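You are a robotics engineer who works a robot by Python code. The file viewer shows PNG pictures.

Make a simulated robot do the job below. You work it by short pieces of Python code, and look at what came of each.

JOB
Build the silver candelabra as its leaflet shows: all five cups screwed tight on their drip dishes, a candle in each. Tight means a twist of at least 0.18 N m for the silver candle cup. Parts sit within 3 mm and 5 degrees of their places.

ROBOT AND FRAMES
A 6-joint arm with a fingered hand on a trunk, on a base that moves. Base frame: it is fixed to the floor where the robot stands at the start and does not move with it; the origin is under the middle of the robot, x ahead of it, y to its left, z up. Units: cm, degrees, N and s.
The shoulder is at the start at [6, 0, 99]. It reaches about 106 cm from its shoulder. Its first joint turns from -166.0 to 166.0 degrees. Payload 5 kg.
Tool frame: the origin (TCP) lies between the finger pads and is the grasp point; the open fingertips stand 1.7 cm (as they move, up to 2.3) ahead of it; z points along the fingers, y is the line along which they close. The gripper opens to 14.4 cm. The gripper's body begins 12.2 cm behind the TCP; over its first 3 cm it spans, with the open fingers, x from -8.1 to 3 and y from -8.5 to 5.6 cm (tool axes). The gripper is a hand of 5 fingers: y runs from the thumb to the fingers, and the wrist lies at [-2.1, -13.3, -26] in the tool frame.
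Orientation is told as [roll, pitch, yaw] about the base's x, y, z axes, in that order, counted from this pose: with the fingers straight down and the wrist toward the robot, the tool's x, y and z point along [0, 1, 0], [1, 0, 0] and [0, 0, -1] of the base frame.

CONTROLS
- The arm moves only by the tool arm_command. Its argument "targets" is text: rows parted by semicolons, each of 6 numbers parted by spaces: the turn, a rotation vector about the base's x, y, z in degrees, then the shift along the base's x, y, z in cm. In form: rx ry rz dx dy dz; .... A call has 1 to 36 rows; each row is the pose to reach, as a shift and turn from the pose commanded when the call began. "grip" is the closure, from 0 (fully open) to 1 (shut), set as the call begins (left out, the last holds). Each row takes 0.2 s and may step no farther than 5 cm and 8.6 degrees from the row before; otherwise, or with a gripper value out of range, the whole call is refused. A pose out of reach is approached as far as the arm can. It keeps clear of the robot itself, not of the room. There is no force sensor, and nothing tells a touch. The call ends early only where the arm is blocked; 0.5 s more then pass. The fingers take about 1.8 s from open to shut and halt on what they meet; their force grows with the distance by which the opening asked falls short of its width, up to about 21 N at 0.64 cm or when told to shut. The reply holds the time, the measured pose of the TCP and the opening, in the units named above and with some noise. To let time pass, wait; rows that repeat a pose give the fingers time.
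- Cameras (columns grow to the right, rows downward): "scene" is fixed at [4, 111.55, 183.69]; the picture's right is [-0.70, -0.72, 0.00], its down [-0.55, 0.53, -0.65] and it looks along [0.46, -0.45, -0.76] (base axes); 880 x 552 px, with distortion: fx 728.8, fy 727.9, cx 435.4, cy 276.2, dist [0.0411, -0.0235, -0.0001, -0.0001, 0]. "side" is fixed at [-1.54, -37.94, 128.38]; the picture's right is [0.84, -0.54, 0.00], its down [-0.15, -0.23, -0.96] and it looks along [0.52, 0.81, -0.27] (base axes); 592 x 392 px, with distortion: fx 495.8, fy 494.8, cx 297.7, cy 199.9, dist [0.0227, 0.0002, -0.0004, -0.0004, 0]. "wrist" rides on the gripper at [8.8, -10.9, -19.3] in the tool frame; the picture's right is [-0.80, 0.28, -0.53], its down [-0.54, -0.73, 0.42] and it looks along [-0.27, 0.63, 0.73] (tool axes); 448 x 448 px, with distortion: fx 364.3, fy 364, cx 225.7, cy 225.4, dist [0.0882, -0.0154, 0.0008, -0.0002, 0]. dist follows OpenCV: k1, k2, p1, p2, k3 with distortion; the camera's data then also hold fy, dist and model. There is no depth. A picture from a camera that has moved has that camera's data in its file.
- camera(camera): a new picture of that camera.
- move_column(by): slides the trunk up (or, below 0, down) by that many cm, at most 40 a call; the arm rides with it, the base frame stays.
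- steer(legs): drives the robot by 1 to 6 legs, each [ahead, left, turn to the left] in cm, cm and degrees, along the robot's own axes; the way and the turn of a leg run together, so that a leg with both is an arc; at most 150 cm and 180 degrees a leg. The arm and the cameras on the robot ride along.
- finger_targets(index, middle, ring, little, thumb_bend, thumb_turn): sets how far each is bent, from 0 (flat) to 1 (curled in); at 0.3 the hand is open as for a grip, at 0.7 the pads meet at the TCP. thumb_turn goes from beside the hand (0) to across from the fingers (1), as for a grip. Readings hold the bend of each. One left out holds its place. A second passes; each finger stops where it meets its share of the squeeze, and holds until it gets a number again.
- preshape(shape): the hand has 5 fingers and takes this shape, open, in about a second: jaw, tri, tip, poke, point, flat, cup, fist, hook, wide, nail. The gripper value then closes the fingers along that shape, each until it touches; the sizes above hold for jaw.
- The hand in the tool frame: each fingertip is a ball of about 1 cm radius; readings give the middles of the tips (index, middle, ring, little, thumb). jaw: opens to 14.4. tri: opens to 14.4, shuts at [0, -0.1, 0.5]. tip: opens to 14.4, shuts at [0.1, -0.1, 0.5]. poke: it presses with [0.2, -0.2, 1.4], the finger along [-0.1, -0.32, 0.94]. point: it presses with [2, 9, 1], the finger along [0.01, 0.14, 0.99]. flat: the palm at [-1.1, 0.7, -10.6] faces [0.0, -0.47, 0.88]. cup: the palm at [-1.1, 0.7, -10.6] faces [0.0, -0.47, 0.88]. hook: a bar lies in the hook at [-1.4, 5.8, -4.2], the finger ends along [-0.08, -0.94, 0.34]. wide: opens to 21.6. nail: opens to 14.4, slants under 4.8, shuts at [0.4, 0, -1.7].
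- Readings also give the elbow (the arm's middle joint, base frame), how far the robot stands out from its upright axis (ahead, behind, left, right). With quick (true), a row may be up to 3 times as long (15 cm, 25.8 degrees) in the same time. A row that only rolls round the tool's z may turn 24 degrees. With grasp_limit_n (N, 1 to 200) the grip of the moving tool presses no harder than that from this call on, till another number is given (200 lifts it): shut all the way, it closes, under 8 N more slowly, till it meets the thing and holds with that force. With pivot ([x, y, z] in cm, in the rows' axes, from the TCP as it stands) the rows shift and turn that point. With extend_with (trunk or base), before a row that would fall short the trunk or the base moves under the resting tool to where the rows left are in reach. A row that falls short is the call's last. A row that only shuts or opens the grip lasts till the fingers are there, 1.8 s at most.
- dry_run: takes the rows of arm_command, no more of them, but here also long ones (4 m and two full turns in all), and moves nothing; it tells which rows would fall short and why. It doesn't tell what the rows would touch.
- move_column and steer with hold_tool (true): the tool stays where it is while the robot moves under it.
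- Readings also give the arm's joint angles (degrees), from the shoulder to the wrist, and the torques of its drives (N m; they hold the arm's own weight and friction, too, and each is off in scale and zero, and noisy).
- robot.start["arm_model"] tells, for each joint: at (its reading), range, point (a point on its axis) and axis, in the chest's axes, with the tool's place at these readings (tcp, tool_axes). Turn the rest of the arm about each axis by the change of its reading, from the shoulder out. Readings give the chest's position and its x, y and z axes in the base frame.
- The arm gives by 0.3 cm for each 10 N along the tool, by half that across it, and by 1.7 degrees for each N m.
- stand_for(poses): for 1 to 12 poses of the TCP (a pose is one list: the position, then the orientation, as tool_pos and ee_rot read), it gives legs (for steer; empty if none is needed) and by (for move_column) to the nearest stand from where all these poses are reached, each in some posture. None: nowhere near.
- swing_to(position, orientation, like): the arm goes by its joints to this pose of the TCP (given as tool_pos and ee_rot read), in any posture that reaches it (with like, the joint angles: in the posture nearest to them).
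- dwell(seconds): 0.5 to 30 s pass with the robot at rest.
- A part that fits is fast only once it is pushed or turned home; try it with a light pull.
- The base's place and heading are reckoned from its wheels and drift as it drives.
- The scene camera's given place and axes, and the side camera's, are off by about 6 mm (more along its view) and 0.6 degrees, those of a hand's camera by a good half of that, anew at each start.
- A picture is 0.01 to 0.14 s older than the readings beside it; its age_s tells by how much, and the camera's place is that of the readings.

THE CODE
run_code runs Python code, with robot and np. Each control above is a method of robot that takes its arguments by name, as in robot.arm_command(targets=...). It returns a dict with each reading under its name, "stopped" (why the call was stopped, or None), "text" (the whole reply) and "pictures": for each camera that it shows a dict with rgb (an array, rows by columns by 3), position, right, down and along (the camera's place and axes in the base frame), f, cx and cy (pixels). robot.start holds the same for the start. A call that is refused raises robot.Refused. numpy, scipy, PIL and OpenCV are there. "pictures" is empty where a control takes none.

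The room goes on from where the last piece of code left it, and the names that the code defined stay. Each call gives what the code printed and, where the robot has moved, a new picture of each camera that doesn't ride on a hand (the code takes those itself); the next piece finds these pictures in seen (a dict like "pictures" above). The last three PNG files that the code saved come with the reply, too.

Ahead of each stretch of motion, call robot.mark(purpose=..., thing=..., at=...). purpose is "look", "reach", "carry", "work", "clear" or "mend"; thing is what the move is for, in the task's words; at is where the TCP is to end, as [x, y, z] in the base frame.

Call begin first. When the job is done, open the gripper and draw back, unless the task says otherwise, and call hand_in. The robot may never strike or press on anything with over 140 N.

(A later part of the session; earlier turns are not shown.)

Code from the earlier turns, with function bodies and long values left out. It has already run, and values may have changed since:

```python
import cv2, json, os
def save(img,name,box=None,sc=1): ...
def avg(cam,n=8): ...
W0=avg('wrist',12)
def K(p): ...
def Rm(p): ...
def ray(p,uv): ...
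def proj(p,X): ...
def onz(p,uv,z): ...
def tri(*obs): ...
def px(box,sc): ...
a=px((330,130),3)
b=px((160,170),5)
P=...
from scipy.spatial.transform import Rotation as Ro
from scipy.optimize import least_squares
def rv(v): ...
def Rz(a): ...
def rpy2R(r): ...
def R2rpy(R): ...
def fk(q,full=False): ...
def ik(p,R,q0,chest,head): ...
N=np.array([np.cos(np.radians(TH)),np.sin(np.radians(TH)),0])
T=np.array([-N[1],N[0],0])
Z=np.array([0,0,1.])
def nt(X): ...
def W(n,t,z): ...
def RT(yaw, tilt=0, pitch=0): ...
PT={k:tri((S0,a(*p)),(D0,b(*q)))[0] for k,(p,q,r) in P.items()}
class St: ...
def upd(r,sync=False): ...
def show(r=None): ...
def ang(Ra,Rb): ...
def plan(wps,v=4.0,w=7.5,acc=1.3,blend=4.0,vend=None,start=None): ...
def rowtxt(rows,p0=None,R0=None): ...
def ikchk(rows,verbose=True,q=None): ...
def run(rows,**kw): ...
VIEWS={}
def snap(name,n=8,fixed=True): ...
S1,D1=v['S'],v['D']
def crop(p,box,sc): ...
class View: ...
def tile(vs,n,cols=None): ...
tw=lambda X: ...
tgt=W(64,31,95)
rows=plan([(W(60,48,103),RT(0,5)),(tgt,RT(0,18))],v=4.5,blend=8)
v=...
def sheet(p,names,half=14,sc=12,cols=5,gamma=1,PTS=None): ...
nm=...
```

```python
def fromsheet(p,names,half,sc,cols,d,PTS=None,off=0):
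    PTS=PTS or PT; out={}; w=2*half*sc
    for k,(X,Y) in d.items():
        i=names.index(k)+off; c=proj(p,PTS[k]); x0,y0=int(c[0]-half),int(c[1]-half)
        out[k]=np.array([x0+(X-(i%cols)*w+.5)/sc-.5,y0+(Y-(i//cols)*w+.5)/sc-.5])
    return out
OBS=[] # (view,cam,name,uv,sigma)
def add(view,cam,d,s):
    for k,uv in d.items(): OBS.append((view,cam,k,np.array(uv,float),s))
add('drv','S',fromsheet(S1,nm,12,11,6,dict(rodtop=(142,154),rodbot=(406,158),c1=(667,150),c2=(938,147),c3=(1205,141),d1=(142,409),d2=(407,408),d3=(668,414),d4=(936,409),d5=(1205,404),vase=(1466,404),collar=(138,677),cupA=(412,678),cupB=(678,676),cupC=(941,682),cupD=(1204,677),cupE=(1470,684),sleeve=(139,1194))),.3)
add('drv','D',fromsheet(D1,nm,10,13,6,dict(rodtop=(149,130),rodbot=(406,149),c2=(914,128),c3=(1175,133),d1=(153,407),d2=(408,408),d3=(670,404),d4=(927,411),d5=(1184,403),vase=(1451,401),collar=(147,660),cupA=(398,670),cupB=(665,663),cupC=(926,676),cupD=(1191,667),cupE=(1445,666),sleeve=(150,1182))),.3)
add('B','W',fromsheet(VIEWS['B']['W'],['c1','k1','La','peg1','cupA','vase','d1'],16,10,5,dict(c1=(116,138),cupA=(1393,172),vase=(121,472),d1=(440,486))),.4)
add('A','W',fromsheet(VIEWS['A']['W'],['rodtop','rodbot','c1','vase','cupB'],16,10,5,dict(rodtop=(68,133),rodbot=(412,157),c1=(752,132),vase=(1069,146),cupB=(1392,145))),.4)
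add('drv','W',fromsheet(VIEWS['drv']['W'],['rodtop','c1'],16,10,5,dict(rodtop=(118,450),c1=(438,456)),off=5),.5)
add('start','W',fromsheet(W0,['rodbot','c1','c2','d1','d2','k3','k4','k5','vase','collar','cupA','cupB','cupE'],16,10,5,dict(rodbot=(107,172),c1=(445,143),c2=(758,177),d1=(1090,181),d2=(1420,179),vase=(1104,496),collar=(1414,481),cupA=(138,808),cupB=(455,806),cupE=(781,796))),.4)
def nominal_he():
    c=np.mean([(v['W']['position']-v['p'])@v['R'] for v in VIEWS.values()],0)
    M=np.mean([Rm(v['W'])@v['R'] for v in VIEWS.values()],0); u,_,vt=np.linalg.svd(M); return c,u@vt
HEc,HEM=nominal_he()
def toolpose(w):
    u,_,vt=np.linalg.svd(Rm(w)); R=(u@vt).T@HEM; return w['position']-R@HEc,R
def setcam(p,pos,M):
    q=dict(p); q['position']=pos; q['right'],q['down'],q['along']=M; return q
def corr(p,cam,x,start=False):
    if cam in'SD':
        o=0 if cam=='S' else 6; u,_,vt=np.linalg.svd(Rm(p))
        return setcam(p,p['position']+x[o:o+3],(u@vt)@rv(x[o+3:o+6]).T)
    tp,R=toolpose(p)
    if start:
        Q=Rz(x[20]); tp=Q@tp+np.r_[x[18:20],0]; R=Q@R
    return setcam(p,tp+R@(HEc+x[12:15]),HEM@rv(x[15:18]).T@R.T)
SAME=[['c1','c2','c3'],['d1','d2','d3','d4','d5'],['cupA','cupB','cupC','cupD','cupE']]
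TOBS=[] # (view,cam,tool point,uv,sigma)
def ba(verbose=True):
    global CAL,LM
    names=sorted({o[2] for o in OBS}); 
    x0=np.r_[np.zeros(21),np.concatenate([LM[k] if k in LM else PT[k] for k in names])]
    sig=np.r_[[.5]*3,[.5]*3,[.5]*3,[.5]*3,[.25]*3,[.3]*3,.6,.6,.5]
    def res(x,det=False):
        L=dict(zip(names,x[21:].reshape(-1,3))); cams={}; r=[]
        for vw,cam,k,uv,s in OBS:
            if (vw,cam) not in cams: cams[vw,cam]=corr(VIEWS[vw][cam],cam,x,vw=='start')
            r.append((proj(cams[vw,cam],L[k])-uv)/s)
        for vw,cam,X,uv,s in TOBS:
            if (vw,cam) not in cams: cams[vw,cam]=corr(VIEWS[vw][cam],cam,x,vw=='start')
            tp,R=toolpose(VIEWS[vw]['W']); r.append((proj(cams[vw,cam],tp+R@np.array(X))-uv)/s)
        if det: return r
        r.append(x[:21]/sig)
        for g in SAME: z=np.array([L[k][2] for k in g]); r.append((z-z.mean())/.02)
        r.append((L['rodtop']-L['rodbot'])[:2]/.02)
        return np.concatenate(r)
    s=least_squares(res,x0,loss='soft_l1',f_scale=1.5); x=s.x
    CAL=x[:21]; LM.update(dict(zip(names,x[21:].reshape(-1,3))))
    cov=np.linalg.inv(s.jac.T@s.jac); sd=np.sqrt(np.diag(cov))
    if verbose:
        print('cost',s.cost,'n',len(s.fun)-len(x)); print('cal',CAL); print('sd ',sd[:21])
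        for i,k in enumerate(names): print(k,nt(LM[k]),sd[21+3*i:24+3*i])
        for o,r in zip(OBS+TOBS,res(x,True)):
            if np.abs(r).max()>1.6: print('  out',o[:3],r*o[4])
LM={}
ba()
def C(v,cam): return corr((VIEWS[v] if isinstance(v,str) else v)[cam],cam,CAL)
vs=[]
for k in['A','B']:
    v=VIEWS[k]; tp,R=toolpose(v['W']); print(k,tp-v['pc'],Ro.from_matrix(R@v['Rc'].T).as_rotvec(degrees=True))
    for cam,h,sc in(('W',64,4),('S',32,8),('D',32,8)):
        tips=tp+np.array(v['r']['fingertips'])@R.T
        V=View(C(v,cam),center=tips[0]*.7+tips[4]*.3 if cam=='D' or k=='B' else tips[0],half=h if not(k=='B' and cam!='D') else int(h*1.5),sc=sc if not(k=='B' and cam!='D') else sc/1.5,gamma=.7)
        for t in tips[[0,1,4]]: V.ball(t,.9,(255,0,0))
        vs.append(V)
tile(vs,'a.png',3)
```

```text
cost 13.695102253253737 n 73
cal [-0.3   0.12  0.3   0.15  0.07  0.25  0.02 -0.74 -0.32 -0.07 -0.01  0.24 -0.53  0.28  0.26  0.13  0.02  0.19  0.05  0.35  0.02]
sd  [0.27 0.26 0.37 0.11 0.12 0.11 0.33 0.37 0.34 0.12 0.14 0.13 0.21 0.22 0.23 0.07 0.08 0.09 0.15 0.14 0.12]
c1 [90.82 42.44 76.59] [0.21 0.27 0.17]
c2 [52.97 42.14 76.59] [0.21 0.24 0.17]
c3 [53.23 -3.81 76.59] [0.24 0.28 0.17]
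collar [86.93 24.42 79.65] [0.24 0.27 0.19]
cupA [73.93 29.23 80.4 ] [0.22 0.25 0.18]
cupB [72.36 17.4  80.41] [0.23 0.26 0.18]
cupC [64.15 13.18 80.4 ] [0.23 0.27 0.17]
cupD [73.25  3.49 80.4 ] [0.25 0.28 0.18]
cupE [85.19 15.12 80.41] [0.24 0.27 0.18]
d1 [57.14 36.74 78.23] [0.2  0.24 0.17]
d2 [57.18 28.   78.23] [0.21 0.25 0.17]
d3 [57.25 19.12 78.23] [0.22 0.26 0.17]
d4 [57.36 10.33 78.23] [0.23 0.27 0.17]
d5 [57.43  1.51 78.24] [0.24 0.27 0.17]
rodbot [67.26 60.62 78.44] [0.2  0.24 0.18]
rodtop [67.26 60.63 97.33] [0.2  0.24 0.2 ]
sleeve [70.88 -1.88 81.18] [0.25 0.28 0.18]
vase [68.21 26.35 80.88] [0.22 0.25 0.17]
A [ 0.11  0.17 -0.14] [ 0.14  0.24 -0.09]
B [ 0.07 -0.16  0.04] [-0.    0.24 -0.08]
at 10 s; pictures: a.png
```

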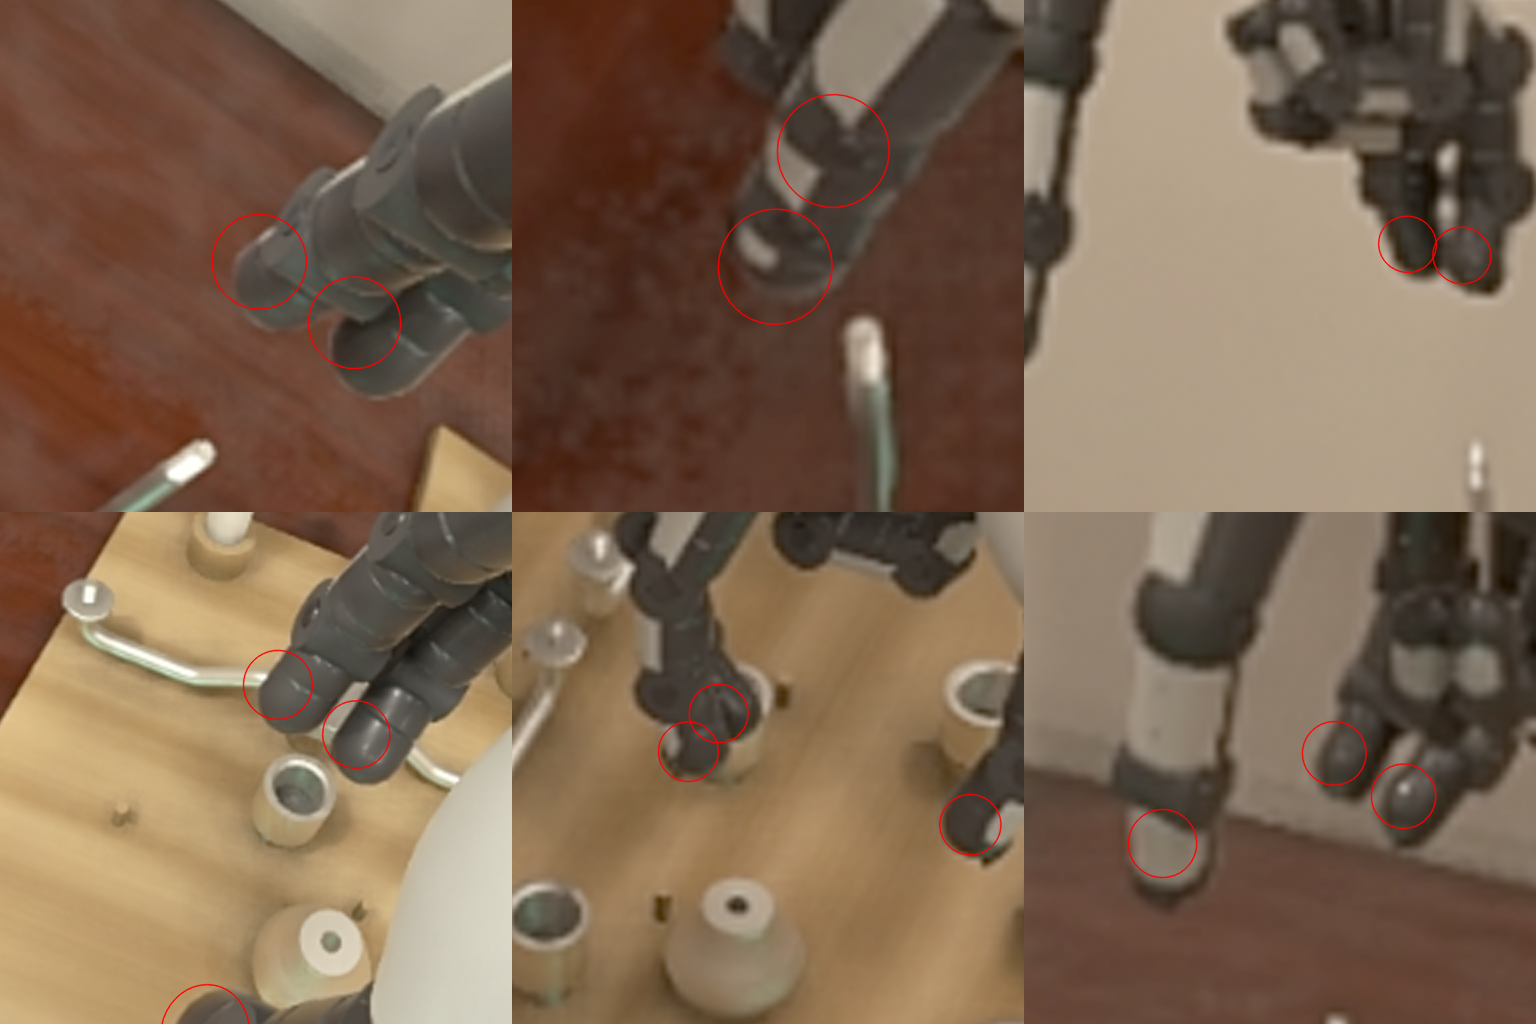

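```python
def inv(V,X,Y,ox=0,oy=0): return (np.array([X-ox,Y-oy])+.5)/V.sc-.5+np.array(V.box[:2])
tA=VIEWS['A']['r']['fingertips']; tB=VIEWS['B']['r']['fingertips']
TOBS=[('A','W',tA[0],inv(vs[0],274,292),2.),('A','W',tA[1],inv(vs[0],372,357),2.),('A','S',tA[0],inv(vs[1],786,252,512),1.),('A','D',tA[0],inv(vs[2],1424,250,1024),.7),('A','D',tA[1],inv(vs[2],1476,267,1024),.7),
('B','W',tB[0],inv(vs[3],294,698,0,512),1.5),('B','W',tB[1],inv(vs[3],373,750,0,512),1.5),('B','S',tB[0],inv(vs[4],692,749,512,512),1.),('B','S',tB[4],inv(vs[4],974,826,512,512),1.),('B','D',tB[0],inv(vs[5],1346,770,1024,512),.7),('B','D',tB[1],inv(vs[5],1409,814,1024,512),.7)]
ba()
vs=[]
for k in['A','B']:
    v=VIEWS[k]; tp,R=toolpose(v['W'])
    for cam,h,sc in(('W',64,4),('S',32,8),('D',32,8)):
        tips=tp+np.array(v['r']['fingertips'])@R.T
        V=View(C(v,cam),center=tips[0]*.7+tips[4]*.3 if cam=='D' or k=='B' else tips[0],half=h if not(k=='B' and cam!='D') else int(h*1.5),sc=sc if not(k=='B' and cam!='D') else sc/1.5,gamma=.7)
        for t in tips[[0,1,4]]: V.ball(t,.9,(255,0,0))
        vs.append(V)
tile(vs,'a.png',3)
# vase profile
def rev(V,base,prof,col=(0,255,0),R=np.eye(3),rings=None):
    """silhouette of a surface of revolution; prof = [(z,r)]"""
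    prof=np.array(prof,float)
    for i,(z,r) in enumerate(prof):
        if rings is None or i in rings: V.circ(base+R[:,2]*z,r,col,R)
    return V
bz=LM['c2'][2]; X=LM['vase'].copy(); h=X[2]-bz; X[2]=bz; print('vase h',h)
prof=[(0,1.1),(1.7,2.2),(h,1.15),(h,.38)]
tile([rev(View(C('B','W'),center=X+2*Z,half=36,sc=7),X,prof),rev(View(C('drv','S'),center=X+2*Z,half=21,sc=12),X,prof),rev(View(C('drv','D'),center=X+2*Z,half=18,sc=14),X,prof),
rev(View(corr(W0,'W',CAL,True),center=X+2*Z,half=21,sc=12),X,prof),rev(View(C('A','W'),center=X+2*Z,half=28,sc=9),X,prof),View(C('drv','D'),center=X+2*Z,half=18,sc=14)],'b.png',3)
```

```text
cost 25.766693580229873 n 95
cal [-0.74  0.59  0.79  0.18  0.    0.36 -0.1  -0.63  0.   -0.08 -0.06  0.33  0.06  0.27  0.06  0.07 -0.05  0.16 -0.12  0.26  0.04]
sd  [0.22 0.18 0.32 0.11 0.12 0.1  0.27 0.24 0.3  0.11 0.13 0.13 0.08 0.08 0.11 0.07 0.08 0.09 0.15 0.14 0.12]
c1 [90.99 42.93 76.8 ] [0.1  0.1  0.09]
c2 [53.  42.6 76.8] [0.09 0.08 0.09]
c3 [53.35 -3.48 76.79] [0.12 0.12 0.09]
collar [87.08 24.88 79.89] [0.11 0.1  0.11]
cupA [74.05 29.68 80.63] [0.08 0.07 0.09]
cupB [72.49 17.83 80.64] [0.1  0.09 0.09]
cupC [64.26 13.58 80.64] [0.1  0.1  0.09]
cupD [73.41  3.87 80.64] [0.12 0.1  0.09]
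cupE [85.36 15.55 80.64] [0.12 0.1  0.09]
d1 [57.19 37.2  78.44] [0.08 0.07 0.08]
d2 [57.26 28.43 78.45] [0.09 0.08 0.08]
d3 [57.33 19.52 78.44] [0.09 0.09 0.08]
d4 [57.46 10.71 78.45] [0.1  0.1  0.09]
d5 [57.55  1.87 78.45] [0.11 0.11 0.09]
rodbot [67.3  61.15 78.65] [0.08 0.07 0.1 ]
rodtop [67.3  61.16 97.59] [0.08 0.07 0.09]
sleeve [71.04 -1.51 81.42] [0.12 0.11 0.11]
vase [68.31 26.78 81.1 ] [0.08 0.07 0.09]
  out ('drv', 'W', 'rodtop') [-0.12  1.43]
  out ('drv', 'W', 'c1') [-0.06  1.16]
  out ('A', 'W', [-1.18, 8.27, 0.56]) [-0.76 -3.36]
vase h 4.298923482668087
at 10 s; pictures: a.png, b.png
```

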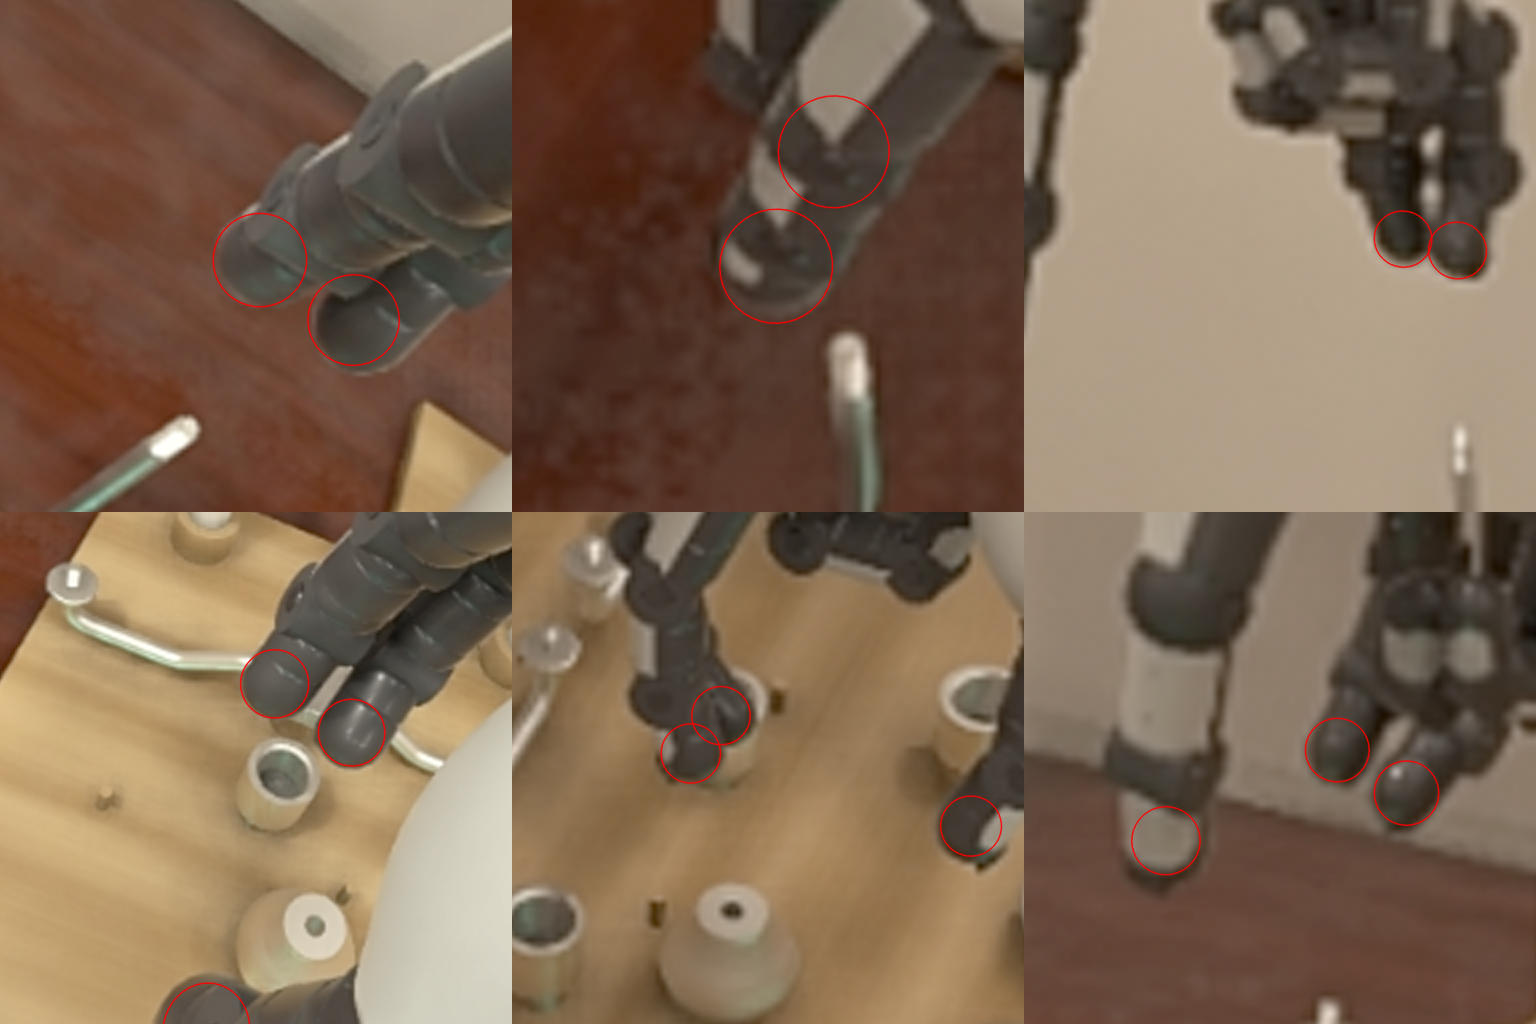

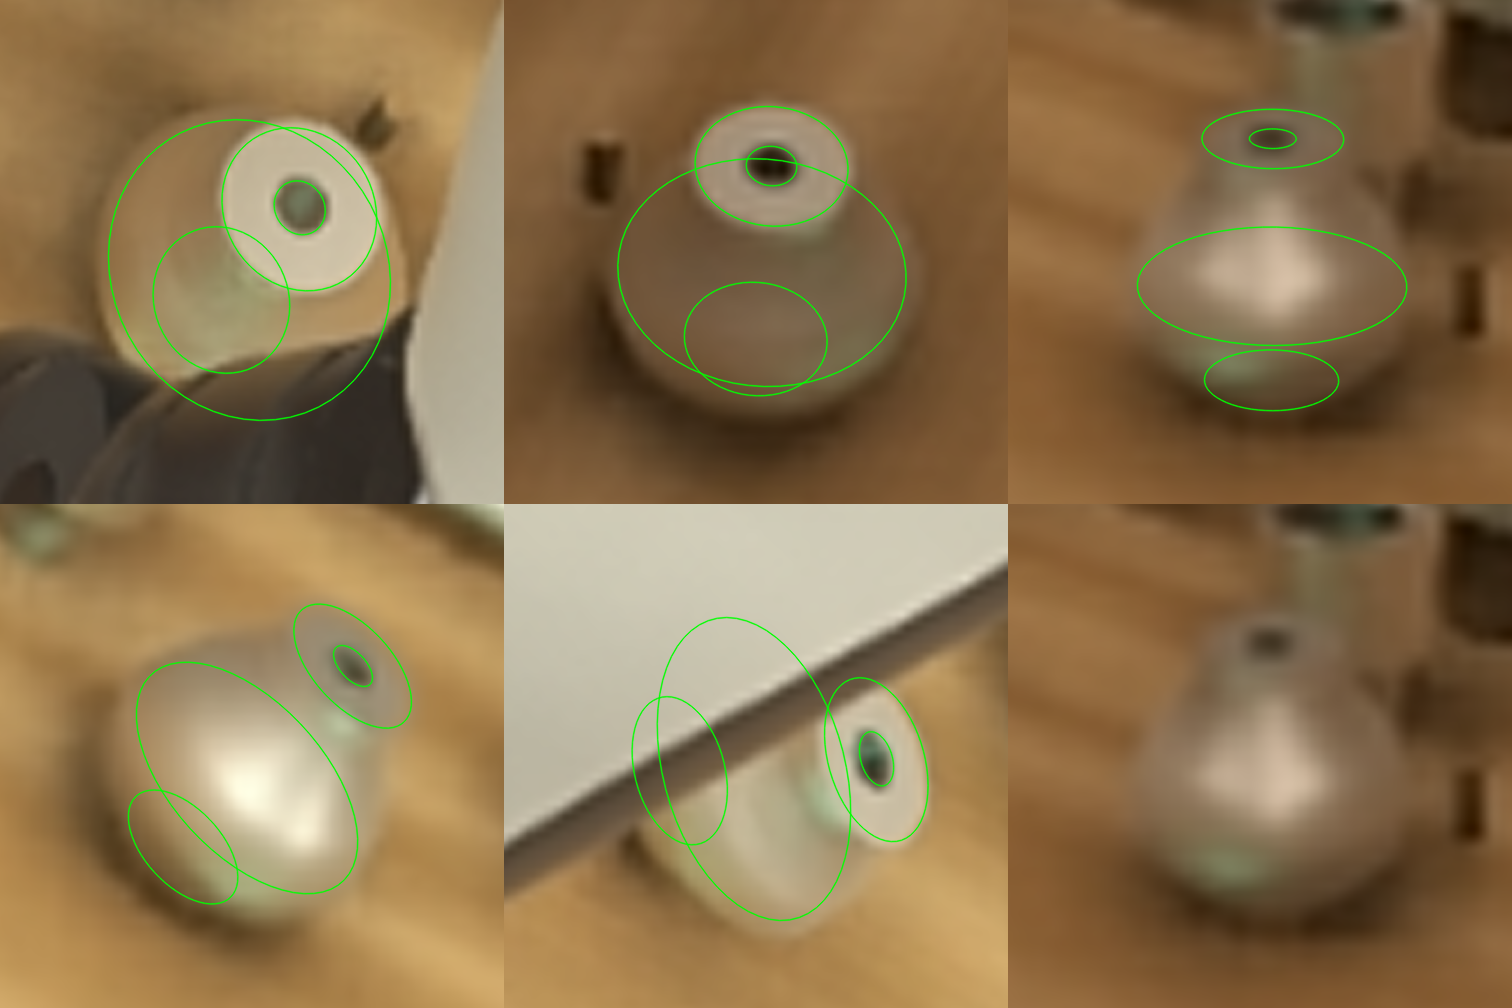

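```python
def onx(vn,cam,uv,x):
    p=C(vn,cam); tp,R=toolpose(VIEWS[vn]['W']); o=(p['position']-tp)@R; d=ray(p,uv)@R; return o+d*(x-o[0])/d[0]
f3=px((0,0),3); f25=px((0,0),2.5)
print('B idx DIP',onx('B','W',f3(688,652),2.0),'PIP',onx('B','W',f3(783,540),2.1),'tip',onx('B','W',f3(668,742),1.19))
print('A idx DIP',onx('A','W',f25(604,478),2.0),'PIP',onx('A','W',f25(668,440),2.1))
print('B th IP',onx('B','W',f3(590,1162),1.15),'MP',onx('B','W',f3(745,1150),1.3))
g=px((105,65),10)
print('A side: mid DIP',onx('A','D',g(945,895),-1.6),'PIP',onx('A','D',g(935,735),-1.6),'thumb IP',onx('A','D',g(328,940),0),'MP',onx('A','D',g(360,720),0),'base',onx('A','D',g(405,465),0))
print('little MCP',onx('A','D',g(850,560),-6.5),'PIP',onx('A','D',g(855,775),-6.3),'DIP',onx('A','D',g(720,775),-5.8),'ring DIP',onx('A','D',g(675,805),-3.9))
v=VIEWS['B']; tp,R=toolpose(v['W']); tw=lambda X:tp+np.atleast_2d(X)@R.T
V=View(C('B','S'),(455,135,635,300),8,gamma=.7)
for y in range(-10,11,2): V.line(tw([[1.2,y,-18],[1.2,y,2]]),(0,160,0)); V.text(tw([1.2,y,3])[0],str(y))
for z in range(-18,3,2): V.line(tw([[1.2,-10,z],[1.2,10,z]]),(0,160,0)); V.text(tw([1.2,12,z])[0],str(z))
V.save('a.png')
View(C('B','D'),(245,120,345,240),10,gamma=.6).save('b.png')
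```

```text
B idx DIP [ 2.    5.81 -0.84] PIP [ 2.1   7.13 -4.14] tip [1.19 4.24 0.42]
A idx DIP [ 2.    8.22 -1.27] PIP [ 2.1   6.94 -4.86]
B th IP [ 1.15 -5.73 -2.67] MP [ 1.3  -6.11 -7.17]
A side: mid DIP [-1.6   9.5  -1.83] PIP [-1.6   9.42 -5.93] thumb IP [ 0.   -7.46 -2.95] MP [ 0.   -6.15 -7.86] base [  0.    -4.42 -13.51]
little MCP [ -6.5    2.9  -11.24] PIP [-6.3   2.87 -6.18] DIP [-5.8  -0.67 -6.54] ring DIP [-3.9  -0.52 -5.63]
at 10 s; pictures: a.png, b.png
```

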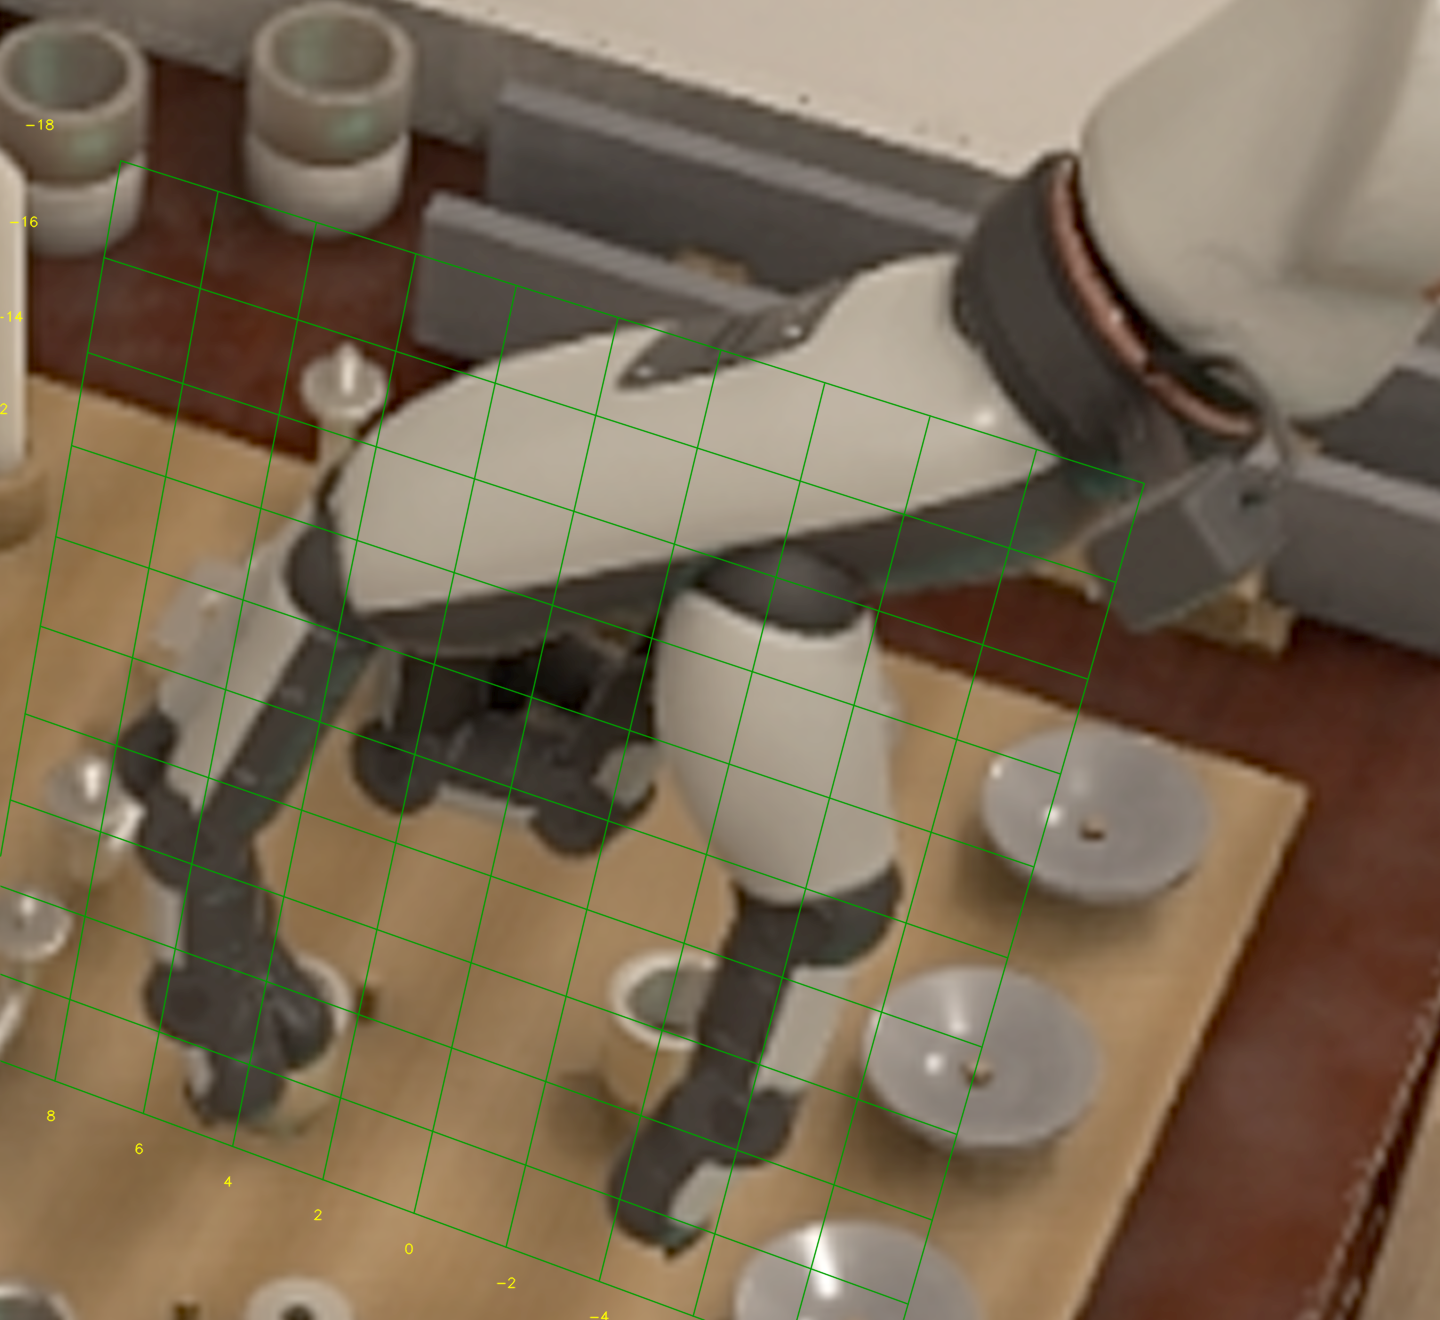

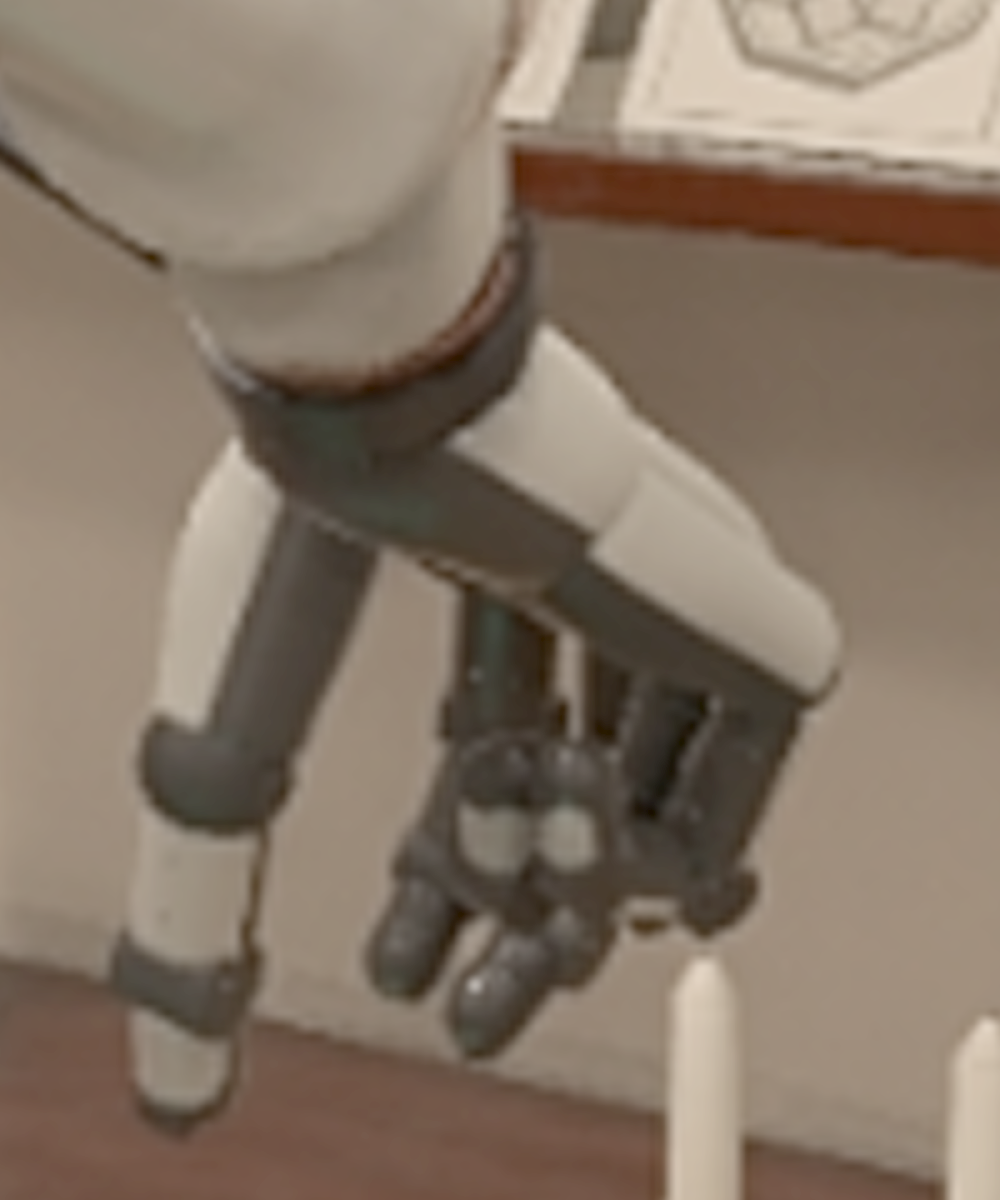

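```python
def finger(mcp,L,tip):
    def f(t):
        a=np.cumsum([t[0],-t[1],-1.05*t[1]]); return mcp+np.cumsum(np.c_[np.sin(a),np.cos(a)]*np.array(L)[:,None],0)
    s=least_squares(lambda t:f(t)[-1]-tip,[.4,.6],bounds=([-2,0],[2,2])); return np.vstack([mcp,f(s.x)])
def seg(a,b,ra,rb,step=.5):
    n=max(2,int(np.linalg.norm(np.array(b)-a)/step)+1); u=np.linspace(0,1,n)[:,None]
    return np.c_[(1-u)*np.array(a)+u*np.array(b),(1-u)*ra+u*rb]
_hc={}
def hand(op,shape='tri'):
    key=(round(op,2),shape)
    if key in _hc: return _hc[key]
    y=op/2+.97; out=[]; lab=[]
    def put(s,l): out.append(s); lab.extend([l]*len(s))
    fs=[('index',1.19 if shape=='tri' else .9 if shape=='jaw' else .3,.9,(4.6,-9.8),(6.0,3.45,2.05))]
    if shape!='tip': fs.append(('middle',-1.4 if shape=='tri' else -1.6,-2.1,(4.9,-10.2),(6.4,4.2,2.3)))
    for nme,xt,xm,mcp,L in fs:
        J=finger(np.array(mcp),L,np.array([y,.5])); xs=np.interp([0,L[0],L[0]+L[1],sum(L)],[0,sum(L)],[xm,xt]); J=np.c_[xs,J]
        put(seg(J[0],J[1],1.25,1.2),nme);put(seg(J[1],J[2],1.15,1.05),nme);put(seg(J[2],J[3],1.0,.92),nme+'tip')
    ty=-(y+.2); k=[-8.27,-4.43,-1.1]
    MP=[0,np.interp(ty,k,[-6.15,-6.1,-5.3]),np.interp(ty,k,[-7.8,-7.2,-7.2])]; IP=[0,np.interp(ty,k,[-7.46,-5.7,-3.6]),np.interp(ty,k,[-2.95,-2.67,-2.4])]
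    put(seg([.2,-4.4,-12.5],MP,2.3,1.6),'thumb');put(seg(MP,IP,1.4,1.3),'thumb');put(seg(IP,[0,ty,.35],1.25,1.05),'thumbtip')
    cur=[('ring',[[-4.7,4.3,-10.5],[-4.5,3.3,-4.9],[-3.9,-.5,-5.5],[-3.53,-1.1,-7.9]]),('little',[[-7,2.9,-11.2],[-6.5,2.6,-6.0],[-5.8,-.6,-6.5],[-5.15,-1.24,-8.8]])]
    if shape=='tip': cur.append(('middle',[[-2.1,4.9,-10.2],[-2,4.3,-3.8],[-1.8,.3,-4.3],[-1.7,-1,-6.5]]))
    for nme,J in cur:
        for i in range(3): put(seg(J[i],J[i+1],1.15,1.1),nme)
    for x,yy,zz in((1.5,3.9,-11),(-.5,4.2,-11.3),(-2.5,4.2,-11.5),(-4.5,3.6,-11.8),(-6.4,2.6,-12.4)):
        put(seg([x,yy,zz],[-2.1+(x+2.1)*.65,-5.5,-16.3],1.85,2.3,1.),'palm')
    put(seg([-2.1,-7.6,-18.4],[-2.1,-13.3,-26],4.4,6,1.5),'wrist'); put(seg([8.8,-10.9,-19.6],[1,-9.8,-19.5],2.3,1.5,1.),'cam')
    _hc[key]=(np.vstack(out),np.array(lab)); return _hc[key]
def hw(p,R,op,shape='tri'):
    H,l=hand(op,shape); return p+H[:,:3]@R.T,H[:,3],l
# obstacles: name -> list of ('cyl',x,y,z0,z1,r) or ('sph',array Nx4)
BZ=LM['c2'][2]
def fix(k): return tri((C('drv','S'),a(*P[k][0])),(C('drv','D'),b(*P[k][1])))[0]
PC={k:(LM[k].copy() if k in LM else fix(k)) for k in P}
for k in PC: print(k,nt(PC[k]),end=' | ')
def cyl(X,z0,z1,r): return ('cyl',X[0],X[1],z0,z1,r)
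OB={}
for k in'ABCDE': OB['cup'+k]=[cyl(PC['cup'+k],BZ,BZ+3.85,1.52)]
for k in'12345': OB['d'+k]=[cyl(PC['d'+k],BZ+1.2,BZ+2.5,2.95)]; OB['k'+k]=[cyl(PC['k'+k],BZ,BZ+2.2,1.7),cyl(PC['k'+k],BZ,BZ+11.3,1.08),cyl(PC['k'+k],BZ,BZ+12.7,.4)]
PC['peg4']=2*PC['peg3']-PC['peg2']
for k in'1234': OB['peg'+k]=[cyl(PC['peg'+k],BZ,BZ+1.25,.27)]
OB['vase']=[cyl(PC['vase'],BZ,BZ+2.6,2.4),cyl(PC['vase'],BZ,BZ+4.35,1.3)]
OB['ball']=[('sph',np.array([np.r_[PC['ball'],1.85]]))]; OB['collar']=[cyl(PC['collar'],BZ,BZ+3.1,1.55)]; OB['sleeve']=[cyl(PC['sleeve'],BZ,BZ+4.65,1.)]
OB['rod']=[cyl(LM['rodtop'],BZ,LM['rodtop'][2],.35),cyl(LM['rodtop'],BZ-1,BZ+.9,7.5),cyl(LM['rodtop'],BZ-1,BZ+1.8,2.5)]
def dist(X,o):
    if o[0]=='cyl':
        dr=np.hypot(X[:,0]-o[1],X[:,1]-o[2])-o[5]; dz=np.maximum(o[3]-X[:,2],X[:,2]-o[4])
        return np.where((dr<0)&(dz<0),np.maximum(dr,dz),np.hypot(np.maximum(dr,0),np.maximum(dz,0)))
    if o[0]=='sph': return (np.linalg.norm(X[:,None]-o[1][None,:,:3],axis=2)-o[1][None,:,3]).min(1)
    if o[0]=='box':
        q=np.abs((X-o[1])@o[2])-o[3]; return np.linalg.norm(np.maximum(q,0),axis=1)+np.minimum(q.max(1),0)
RN=np.c_[N,T,Z]
OB['board']=[('box',W(72,20,BZ-1),RN,np.array([19,23.2,1]))]
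OB['table']=[('box',W(80,20,BZ-1.6),RN,np.array([33,100,1]))]
OB['shelf']=[('box',W(100,0,109),RN,np.array([12.5,86,1.6])),('box',W(96.5,0,123),RN@rv([0,30,0]),np.array([.8,86,15.5]))]
def clear(p,R,op,skip=(),shape='tri',n=4,only=None):
    X,r,l=hw(p,R,op,shape); out=[]
    for k,os_ in OB.items():
        if k in skip or (only and k not in only): continue
        d=np.min([dist(X,o) for o in os_],0)-r; i=d.argmin(); out.append((round(float(d[i]),2),k,str(l[i])))
    return sorted(out)[:n]
vs=[]
for vn,cam,op,h,sc in(('B','S',6.49,100,4),('B','D',6.49,66,6),('A','S',14.2,100,4),('A','D',14.2,66,6)):
    tp,R=toolpose(VIEWS[vn]['W']); V=View(C(vn,cam),center=tp+R@[0,-2,-9],half=h,sc=sc,gamma=.7); X,r,l=hw(tp,R,op)
    for i in range(0,len(X),2): V.ball(X[i],r[i],(0,200,0))
    vs.append(V)
tile(vs,'a.png',2)
G=np.array([-.1,.03,.45])
print()
for yaw in(-75,-65,-55,-45,-35,0,30):
    R=RT(yaw,25); c=np.r_[LM['vase'][:2],BZ+2.0]; p=c-R@G
    print(yaw,clear(p,R,6.5,['vase']),clear(p,R,4.3,['vase'],n=2))
R=RT(-55,25); c=np.r_[LM['rodtop'][:2],LM['rodbot'][2]+2.0]; print(clear(c-R@G,R,4.3),clear(c-R@G,R,6))
```

```text
rodtop [67.3  61.16 97.59] | rodbot [67.3  61.15 78.65] | c1 [90.99 42.93 76.8 ] | c2 [53.  42.6 76.8] | c3 [53.35 -3.48 76.79] | c4 [90.95 -3.1  77.02] | d1 [57.19 37.2  78.44] | d2 [57.26 28.43 78.45] | d3 [57.33 19.52 78.44] | d4 [57.46 10.71 78.45] | d5 [57.55  1.87 78.45] | k1 [87.57 37.49 89.14] | k2 [87.58 28.68 89.19] | k3 [87.73 19.88 89.17] | k4 [87.79 11.04 89.26] | k5 [87.79  2.27 89.27] | vase [68.31 26.78 81.1 ] | collar [87.08 24.88 79.89] | sleeve [71.04 -1.51 81.42] | ball [64.92  1.33 78.52] | cupA [74.05 29.68 80.63] | cupB [72.49 17.83 80.64] | cupC [64.26 13.58 80.64] | cupD [73.41  3.87 80.64] | cupE [85.36 15.55 80.64] | La [79.01 41.44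 81.67] | Lb [79.2  18.42 81.77] | Lhub [79.   29.79 80.66] | Sa [79.16 14.67 82.75] | Sb [79.34 -1.48 82.81] | Shub [79.39  6.47 80.78] | peg1 [71.55 36.34 78.03] | peg2 [71.68 25.25 77.96] | peg3 [71.84 14.35 78.1 ] | 
-75 [(0.49, 'board', 'middletip'), (1.09, 'table', 'middletip'), (1.5, 'cupB', 'index'), (1.62, 'peg2', 'indextip')] [(0.49, 'board', 'middletip'), (1.07, 'peg2', 'indextip')]
-65 [(0.49, 'board', 'middletip'), (1.08, 'peg2', 'indextip'), (1.09, 'table', 'middletip'), (1.29, 'cupB', 'middle')] [(0.49, 'board', 'middletip'), (0.67, 'peg2', 'indextip')]
-55 [(0.3, 'cupB', 'middle'), (0.49, 'board', 'middletip'), (0.65, 'peg2', 'indextip'), (1.09, 'table', 'middletip')] [(0.4, 'peg2', 'indextip'), (0.49, 'board', 'middletip')]
-45 [(-0.22, 'cupB', 'middle'), (0.41, 'peg2', 'indextip'), (0.49, 'board', 'middletip'), (1.09, 'table', 'middletip')] [(0.34, 'peg2', 'indextip'), (0.36, 'cupB', 'middle')]
-35 [(0.04, 'cupB', 'middle'), (0.42, 'peg2', 'indextip'), (0.49, 'board', 'middletip'), (1.09, 'table', 'middletip')] [(0.39, 'cupB', 'middle'), (0.42, 'peg2', 'indextip')]
0 [(-0.34, 'cupA', 'indextip'), (-0.27, 'peg2', 'middletip'), (0.15, 'cupB', 'little'), (0.49, 'board', 'middletip')] [(-0.67, 'peg2', 'middletip'), (-0.1, 'cupA', 'index')]
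30 [(-1.25, 'cupA', 'middle'), (0.49, 'board', 'middletip'), (0.75, 'cupB', 'little'), (1.09, 'table', 'middletip')] [(-0.85, 'cupA', 'middle'), (0.49, 'board', 'middletip')]
[(0.74, 'rod', 'middletip'), (2.94, 'table', 'middletip'), (11.43, 'board', 'middle'), (13.99, 'd1', 'little')] [(1.25, 'rod', 'middletip'), (2.94, 'table', 'middletip'), (11.15, 'board', 'middle'), (13.99, 'd1', 'little')]
at 10 s; pictures: a.png
```

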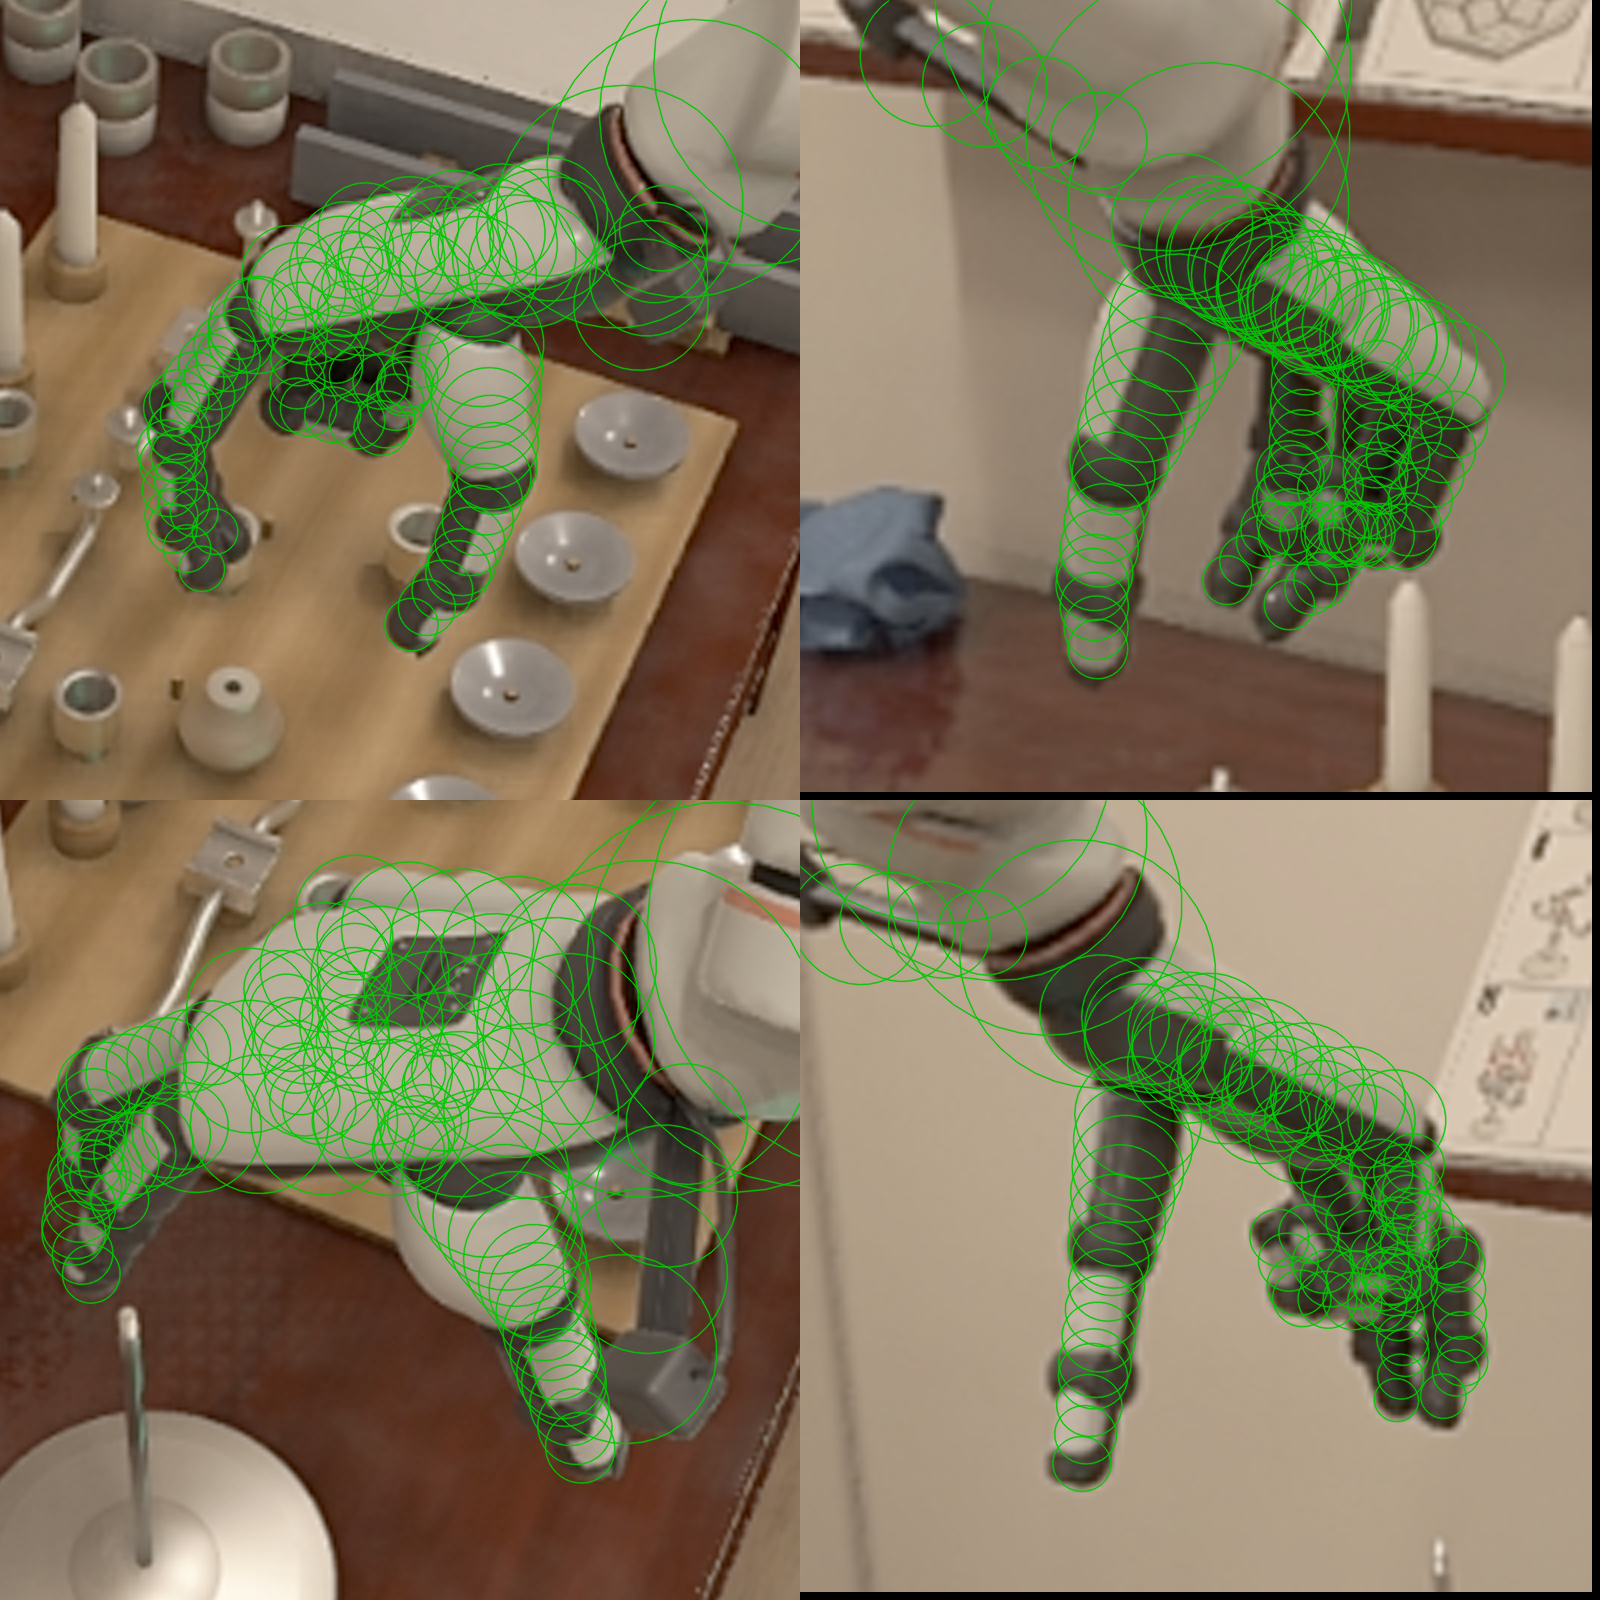

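```python
for tl in(15,20,25):
    R=RT(-55,tl); c=np.r_[LM['rodtop'][:2],LM['rodbot'][2]+2.0]; X,r,l=hw(c-R@G,R,4.3); d=dist(X,OB['rod'][0])-r; print(tl,{k:round(d[l==k].min(),2) for k in('palm','thumb','index','cam','wrist')})
def pathclear(rows,op,skip=(),shape='tri',n=4):
    best={}
    for i,(p,R) in enumerate(rows):
        for d,k,l in clear(p,R,op,skip,shape,n=6):
            if k not in best or d<best[k][0]: best[k]=(d,k,l,i)
    return sorted(best.values())[:n]
Rg=RT(-70,25); cg=np.r_[LM['vase'][:2],BZ+2.0]; pg=cg-Rg@G
rows=plan([(pg+6*Z,Rg)],v=4.5)
ikchk(rows+[(pg,Rg)]); print(pathclear(rows+[(pg+k*Z,Rg) for k in(4,2,1,0)],6.5))
robot.mark(purpose='reach',thing='silver vase piece of the stem',at=list(pg))
run(rows)
v=snap('C'); tp,R=toolpose(v['W']); print(tp-v['pc'],Ro.from_matrix(R@v['Rc'].T).as_rotvec(degrees=True))
V=View(C('C','W'),(0,0,448,448),3)
for k in LM: V.dots(LM[k])
V.save('a.png')
```

```text
15 {'palm': np.float64(0.08), 'thumb': np.float64(2.74), 'index': np.float64(3.27), 'cam': np.float64(8.75), 'wrist': np.float64(5.51)}
20 {'palm': np.float64(1.14), 'thumb': np.float64(3.42), 'index': np.float64(3.41), 'cam': np.float64(8.95), 'wrist': np.float64(6.54)}
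25 {'palm': np.float64(2.19), 'thumb': np.float64(3.52), 'index': np.float64(3.39), 'cam': np.float64(9.21), 'wrist': np.float64(7.65)}
rows 14 qmin [ -16.1    -6.79    0.    121.2  -101.66   10.05  -60.3 ] qmax [  4.8   10.25   0.   134.8   36.71  48.8  153.88] maxstep 49.2 err 0.01
[(0.49, 'board', 'middletip', 16), (1.0, 'vase', 'thumbtip', 16), (1.09, 'table', 'middletip', 16), (1.34, 'peg2', 'indextip', 16)]
t 13.4 stopped None ntz [68.25 26.78 85.15] err [ 0.04  0.   -0.1 ] rot err [ 0.   0.  -0.2] open 6.5 bend [0.52, 0.52, 0.95, 0.96, 0.52, 1.0]
  tips [[1.19, 4.2, 0.51], [-1.4, 4.24, 0.5], [-3.53, -1.1, -7.92], [-5.15, -1.24, -8.77], [-0.03, -4.43, 0.31]]
  q [-15.7, 2.2, 0.0, 132.8, -81.1, 29.4, 130.7] tau [0.89, -17.23, -0.16, -16.9, -1.22, 0.4, 0.23]
[ 0.03 -0.02 -0.  ] [ 0.11  0.15 -0.12]
at 13 s; pictures: scene, side, a.png
```

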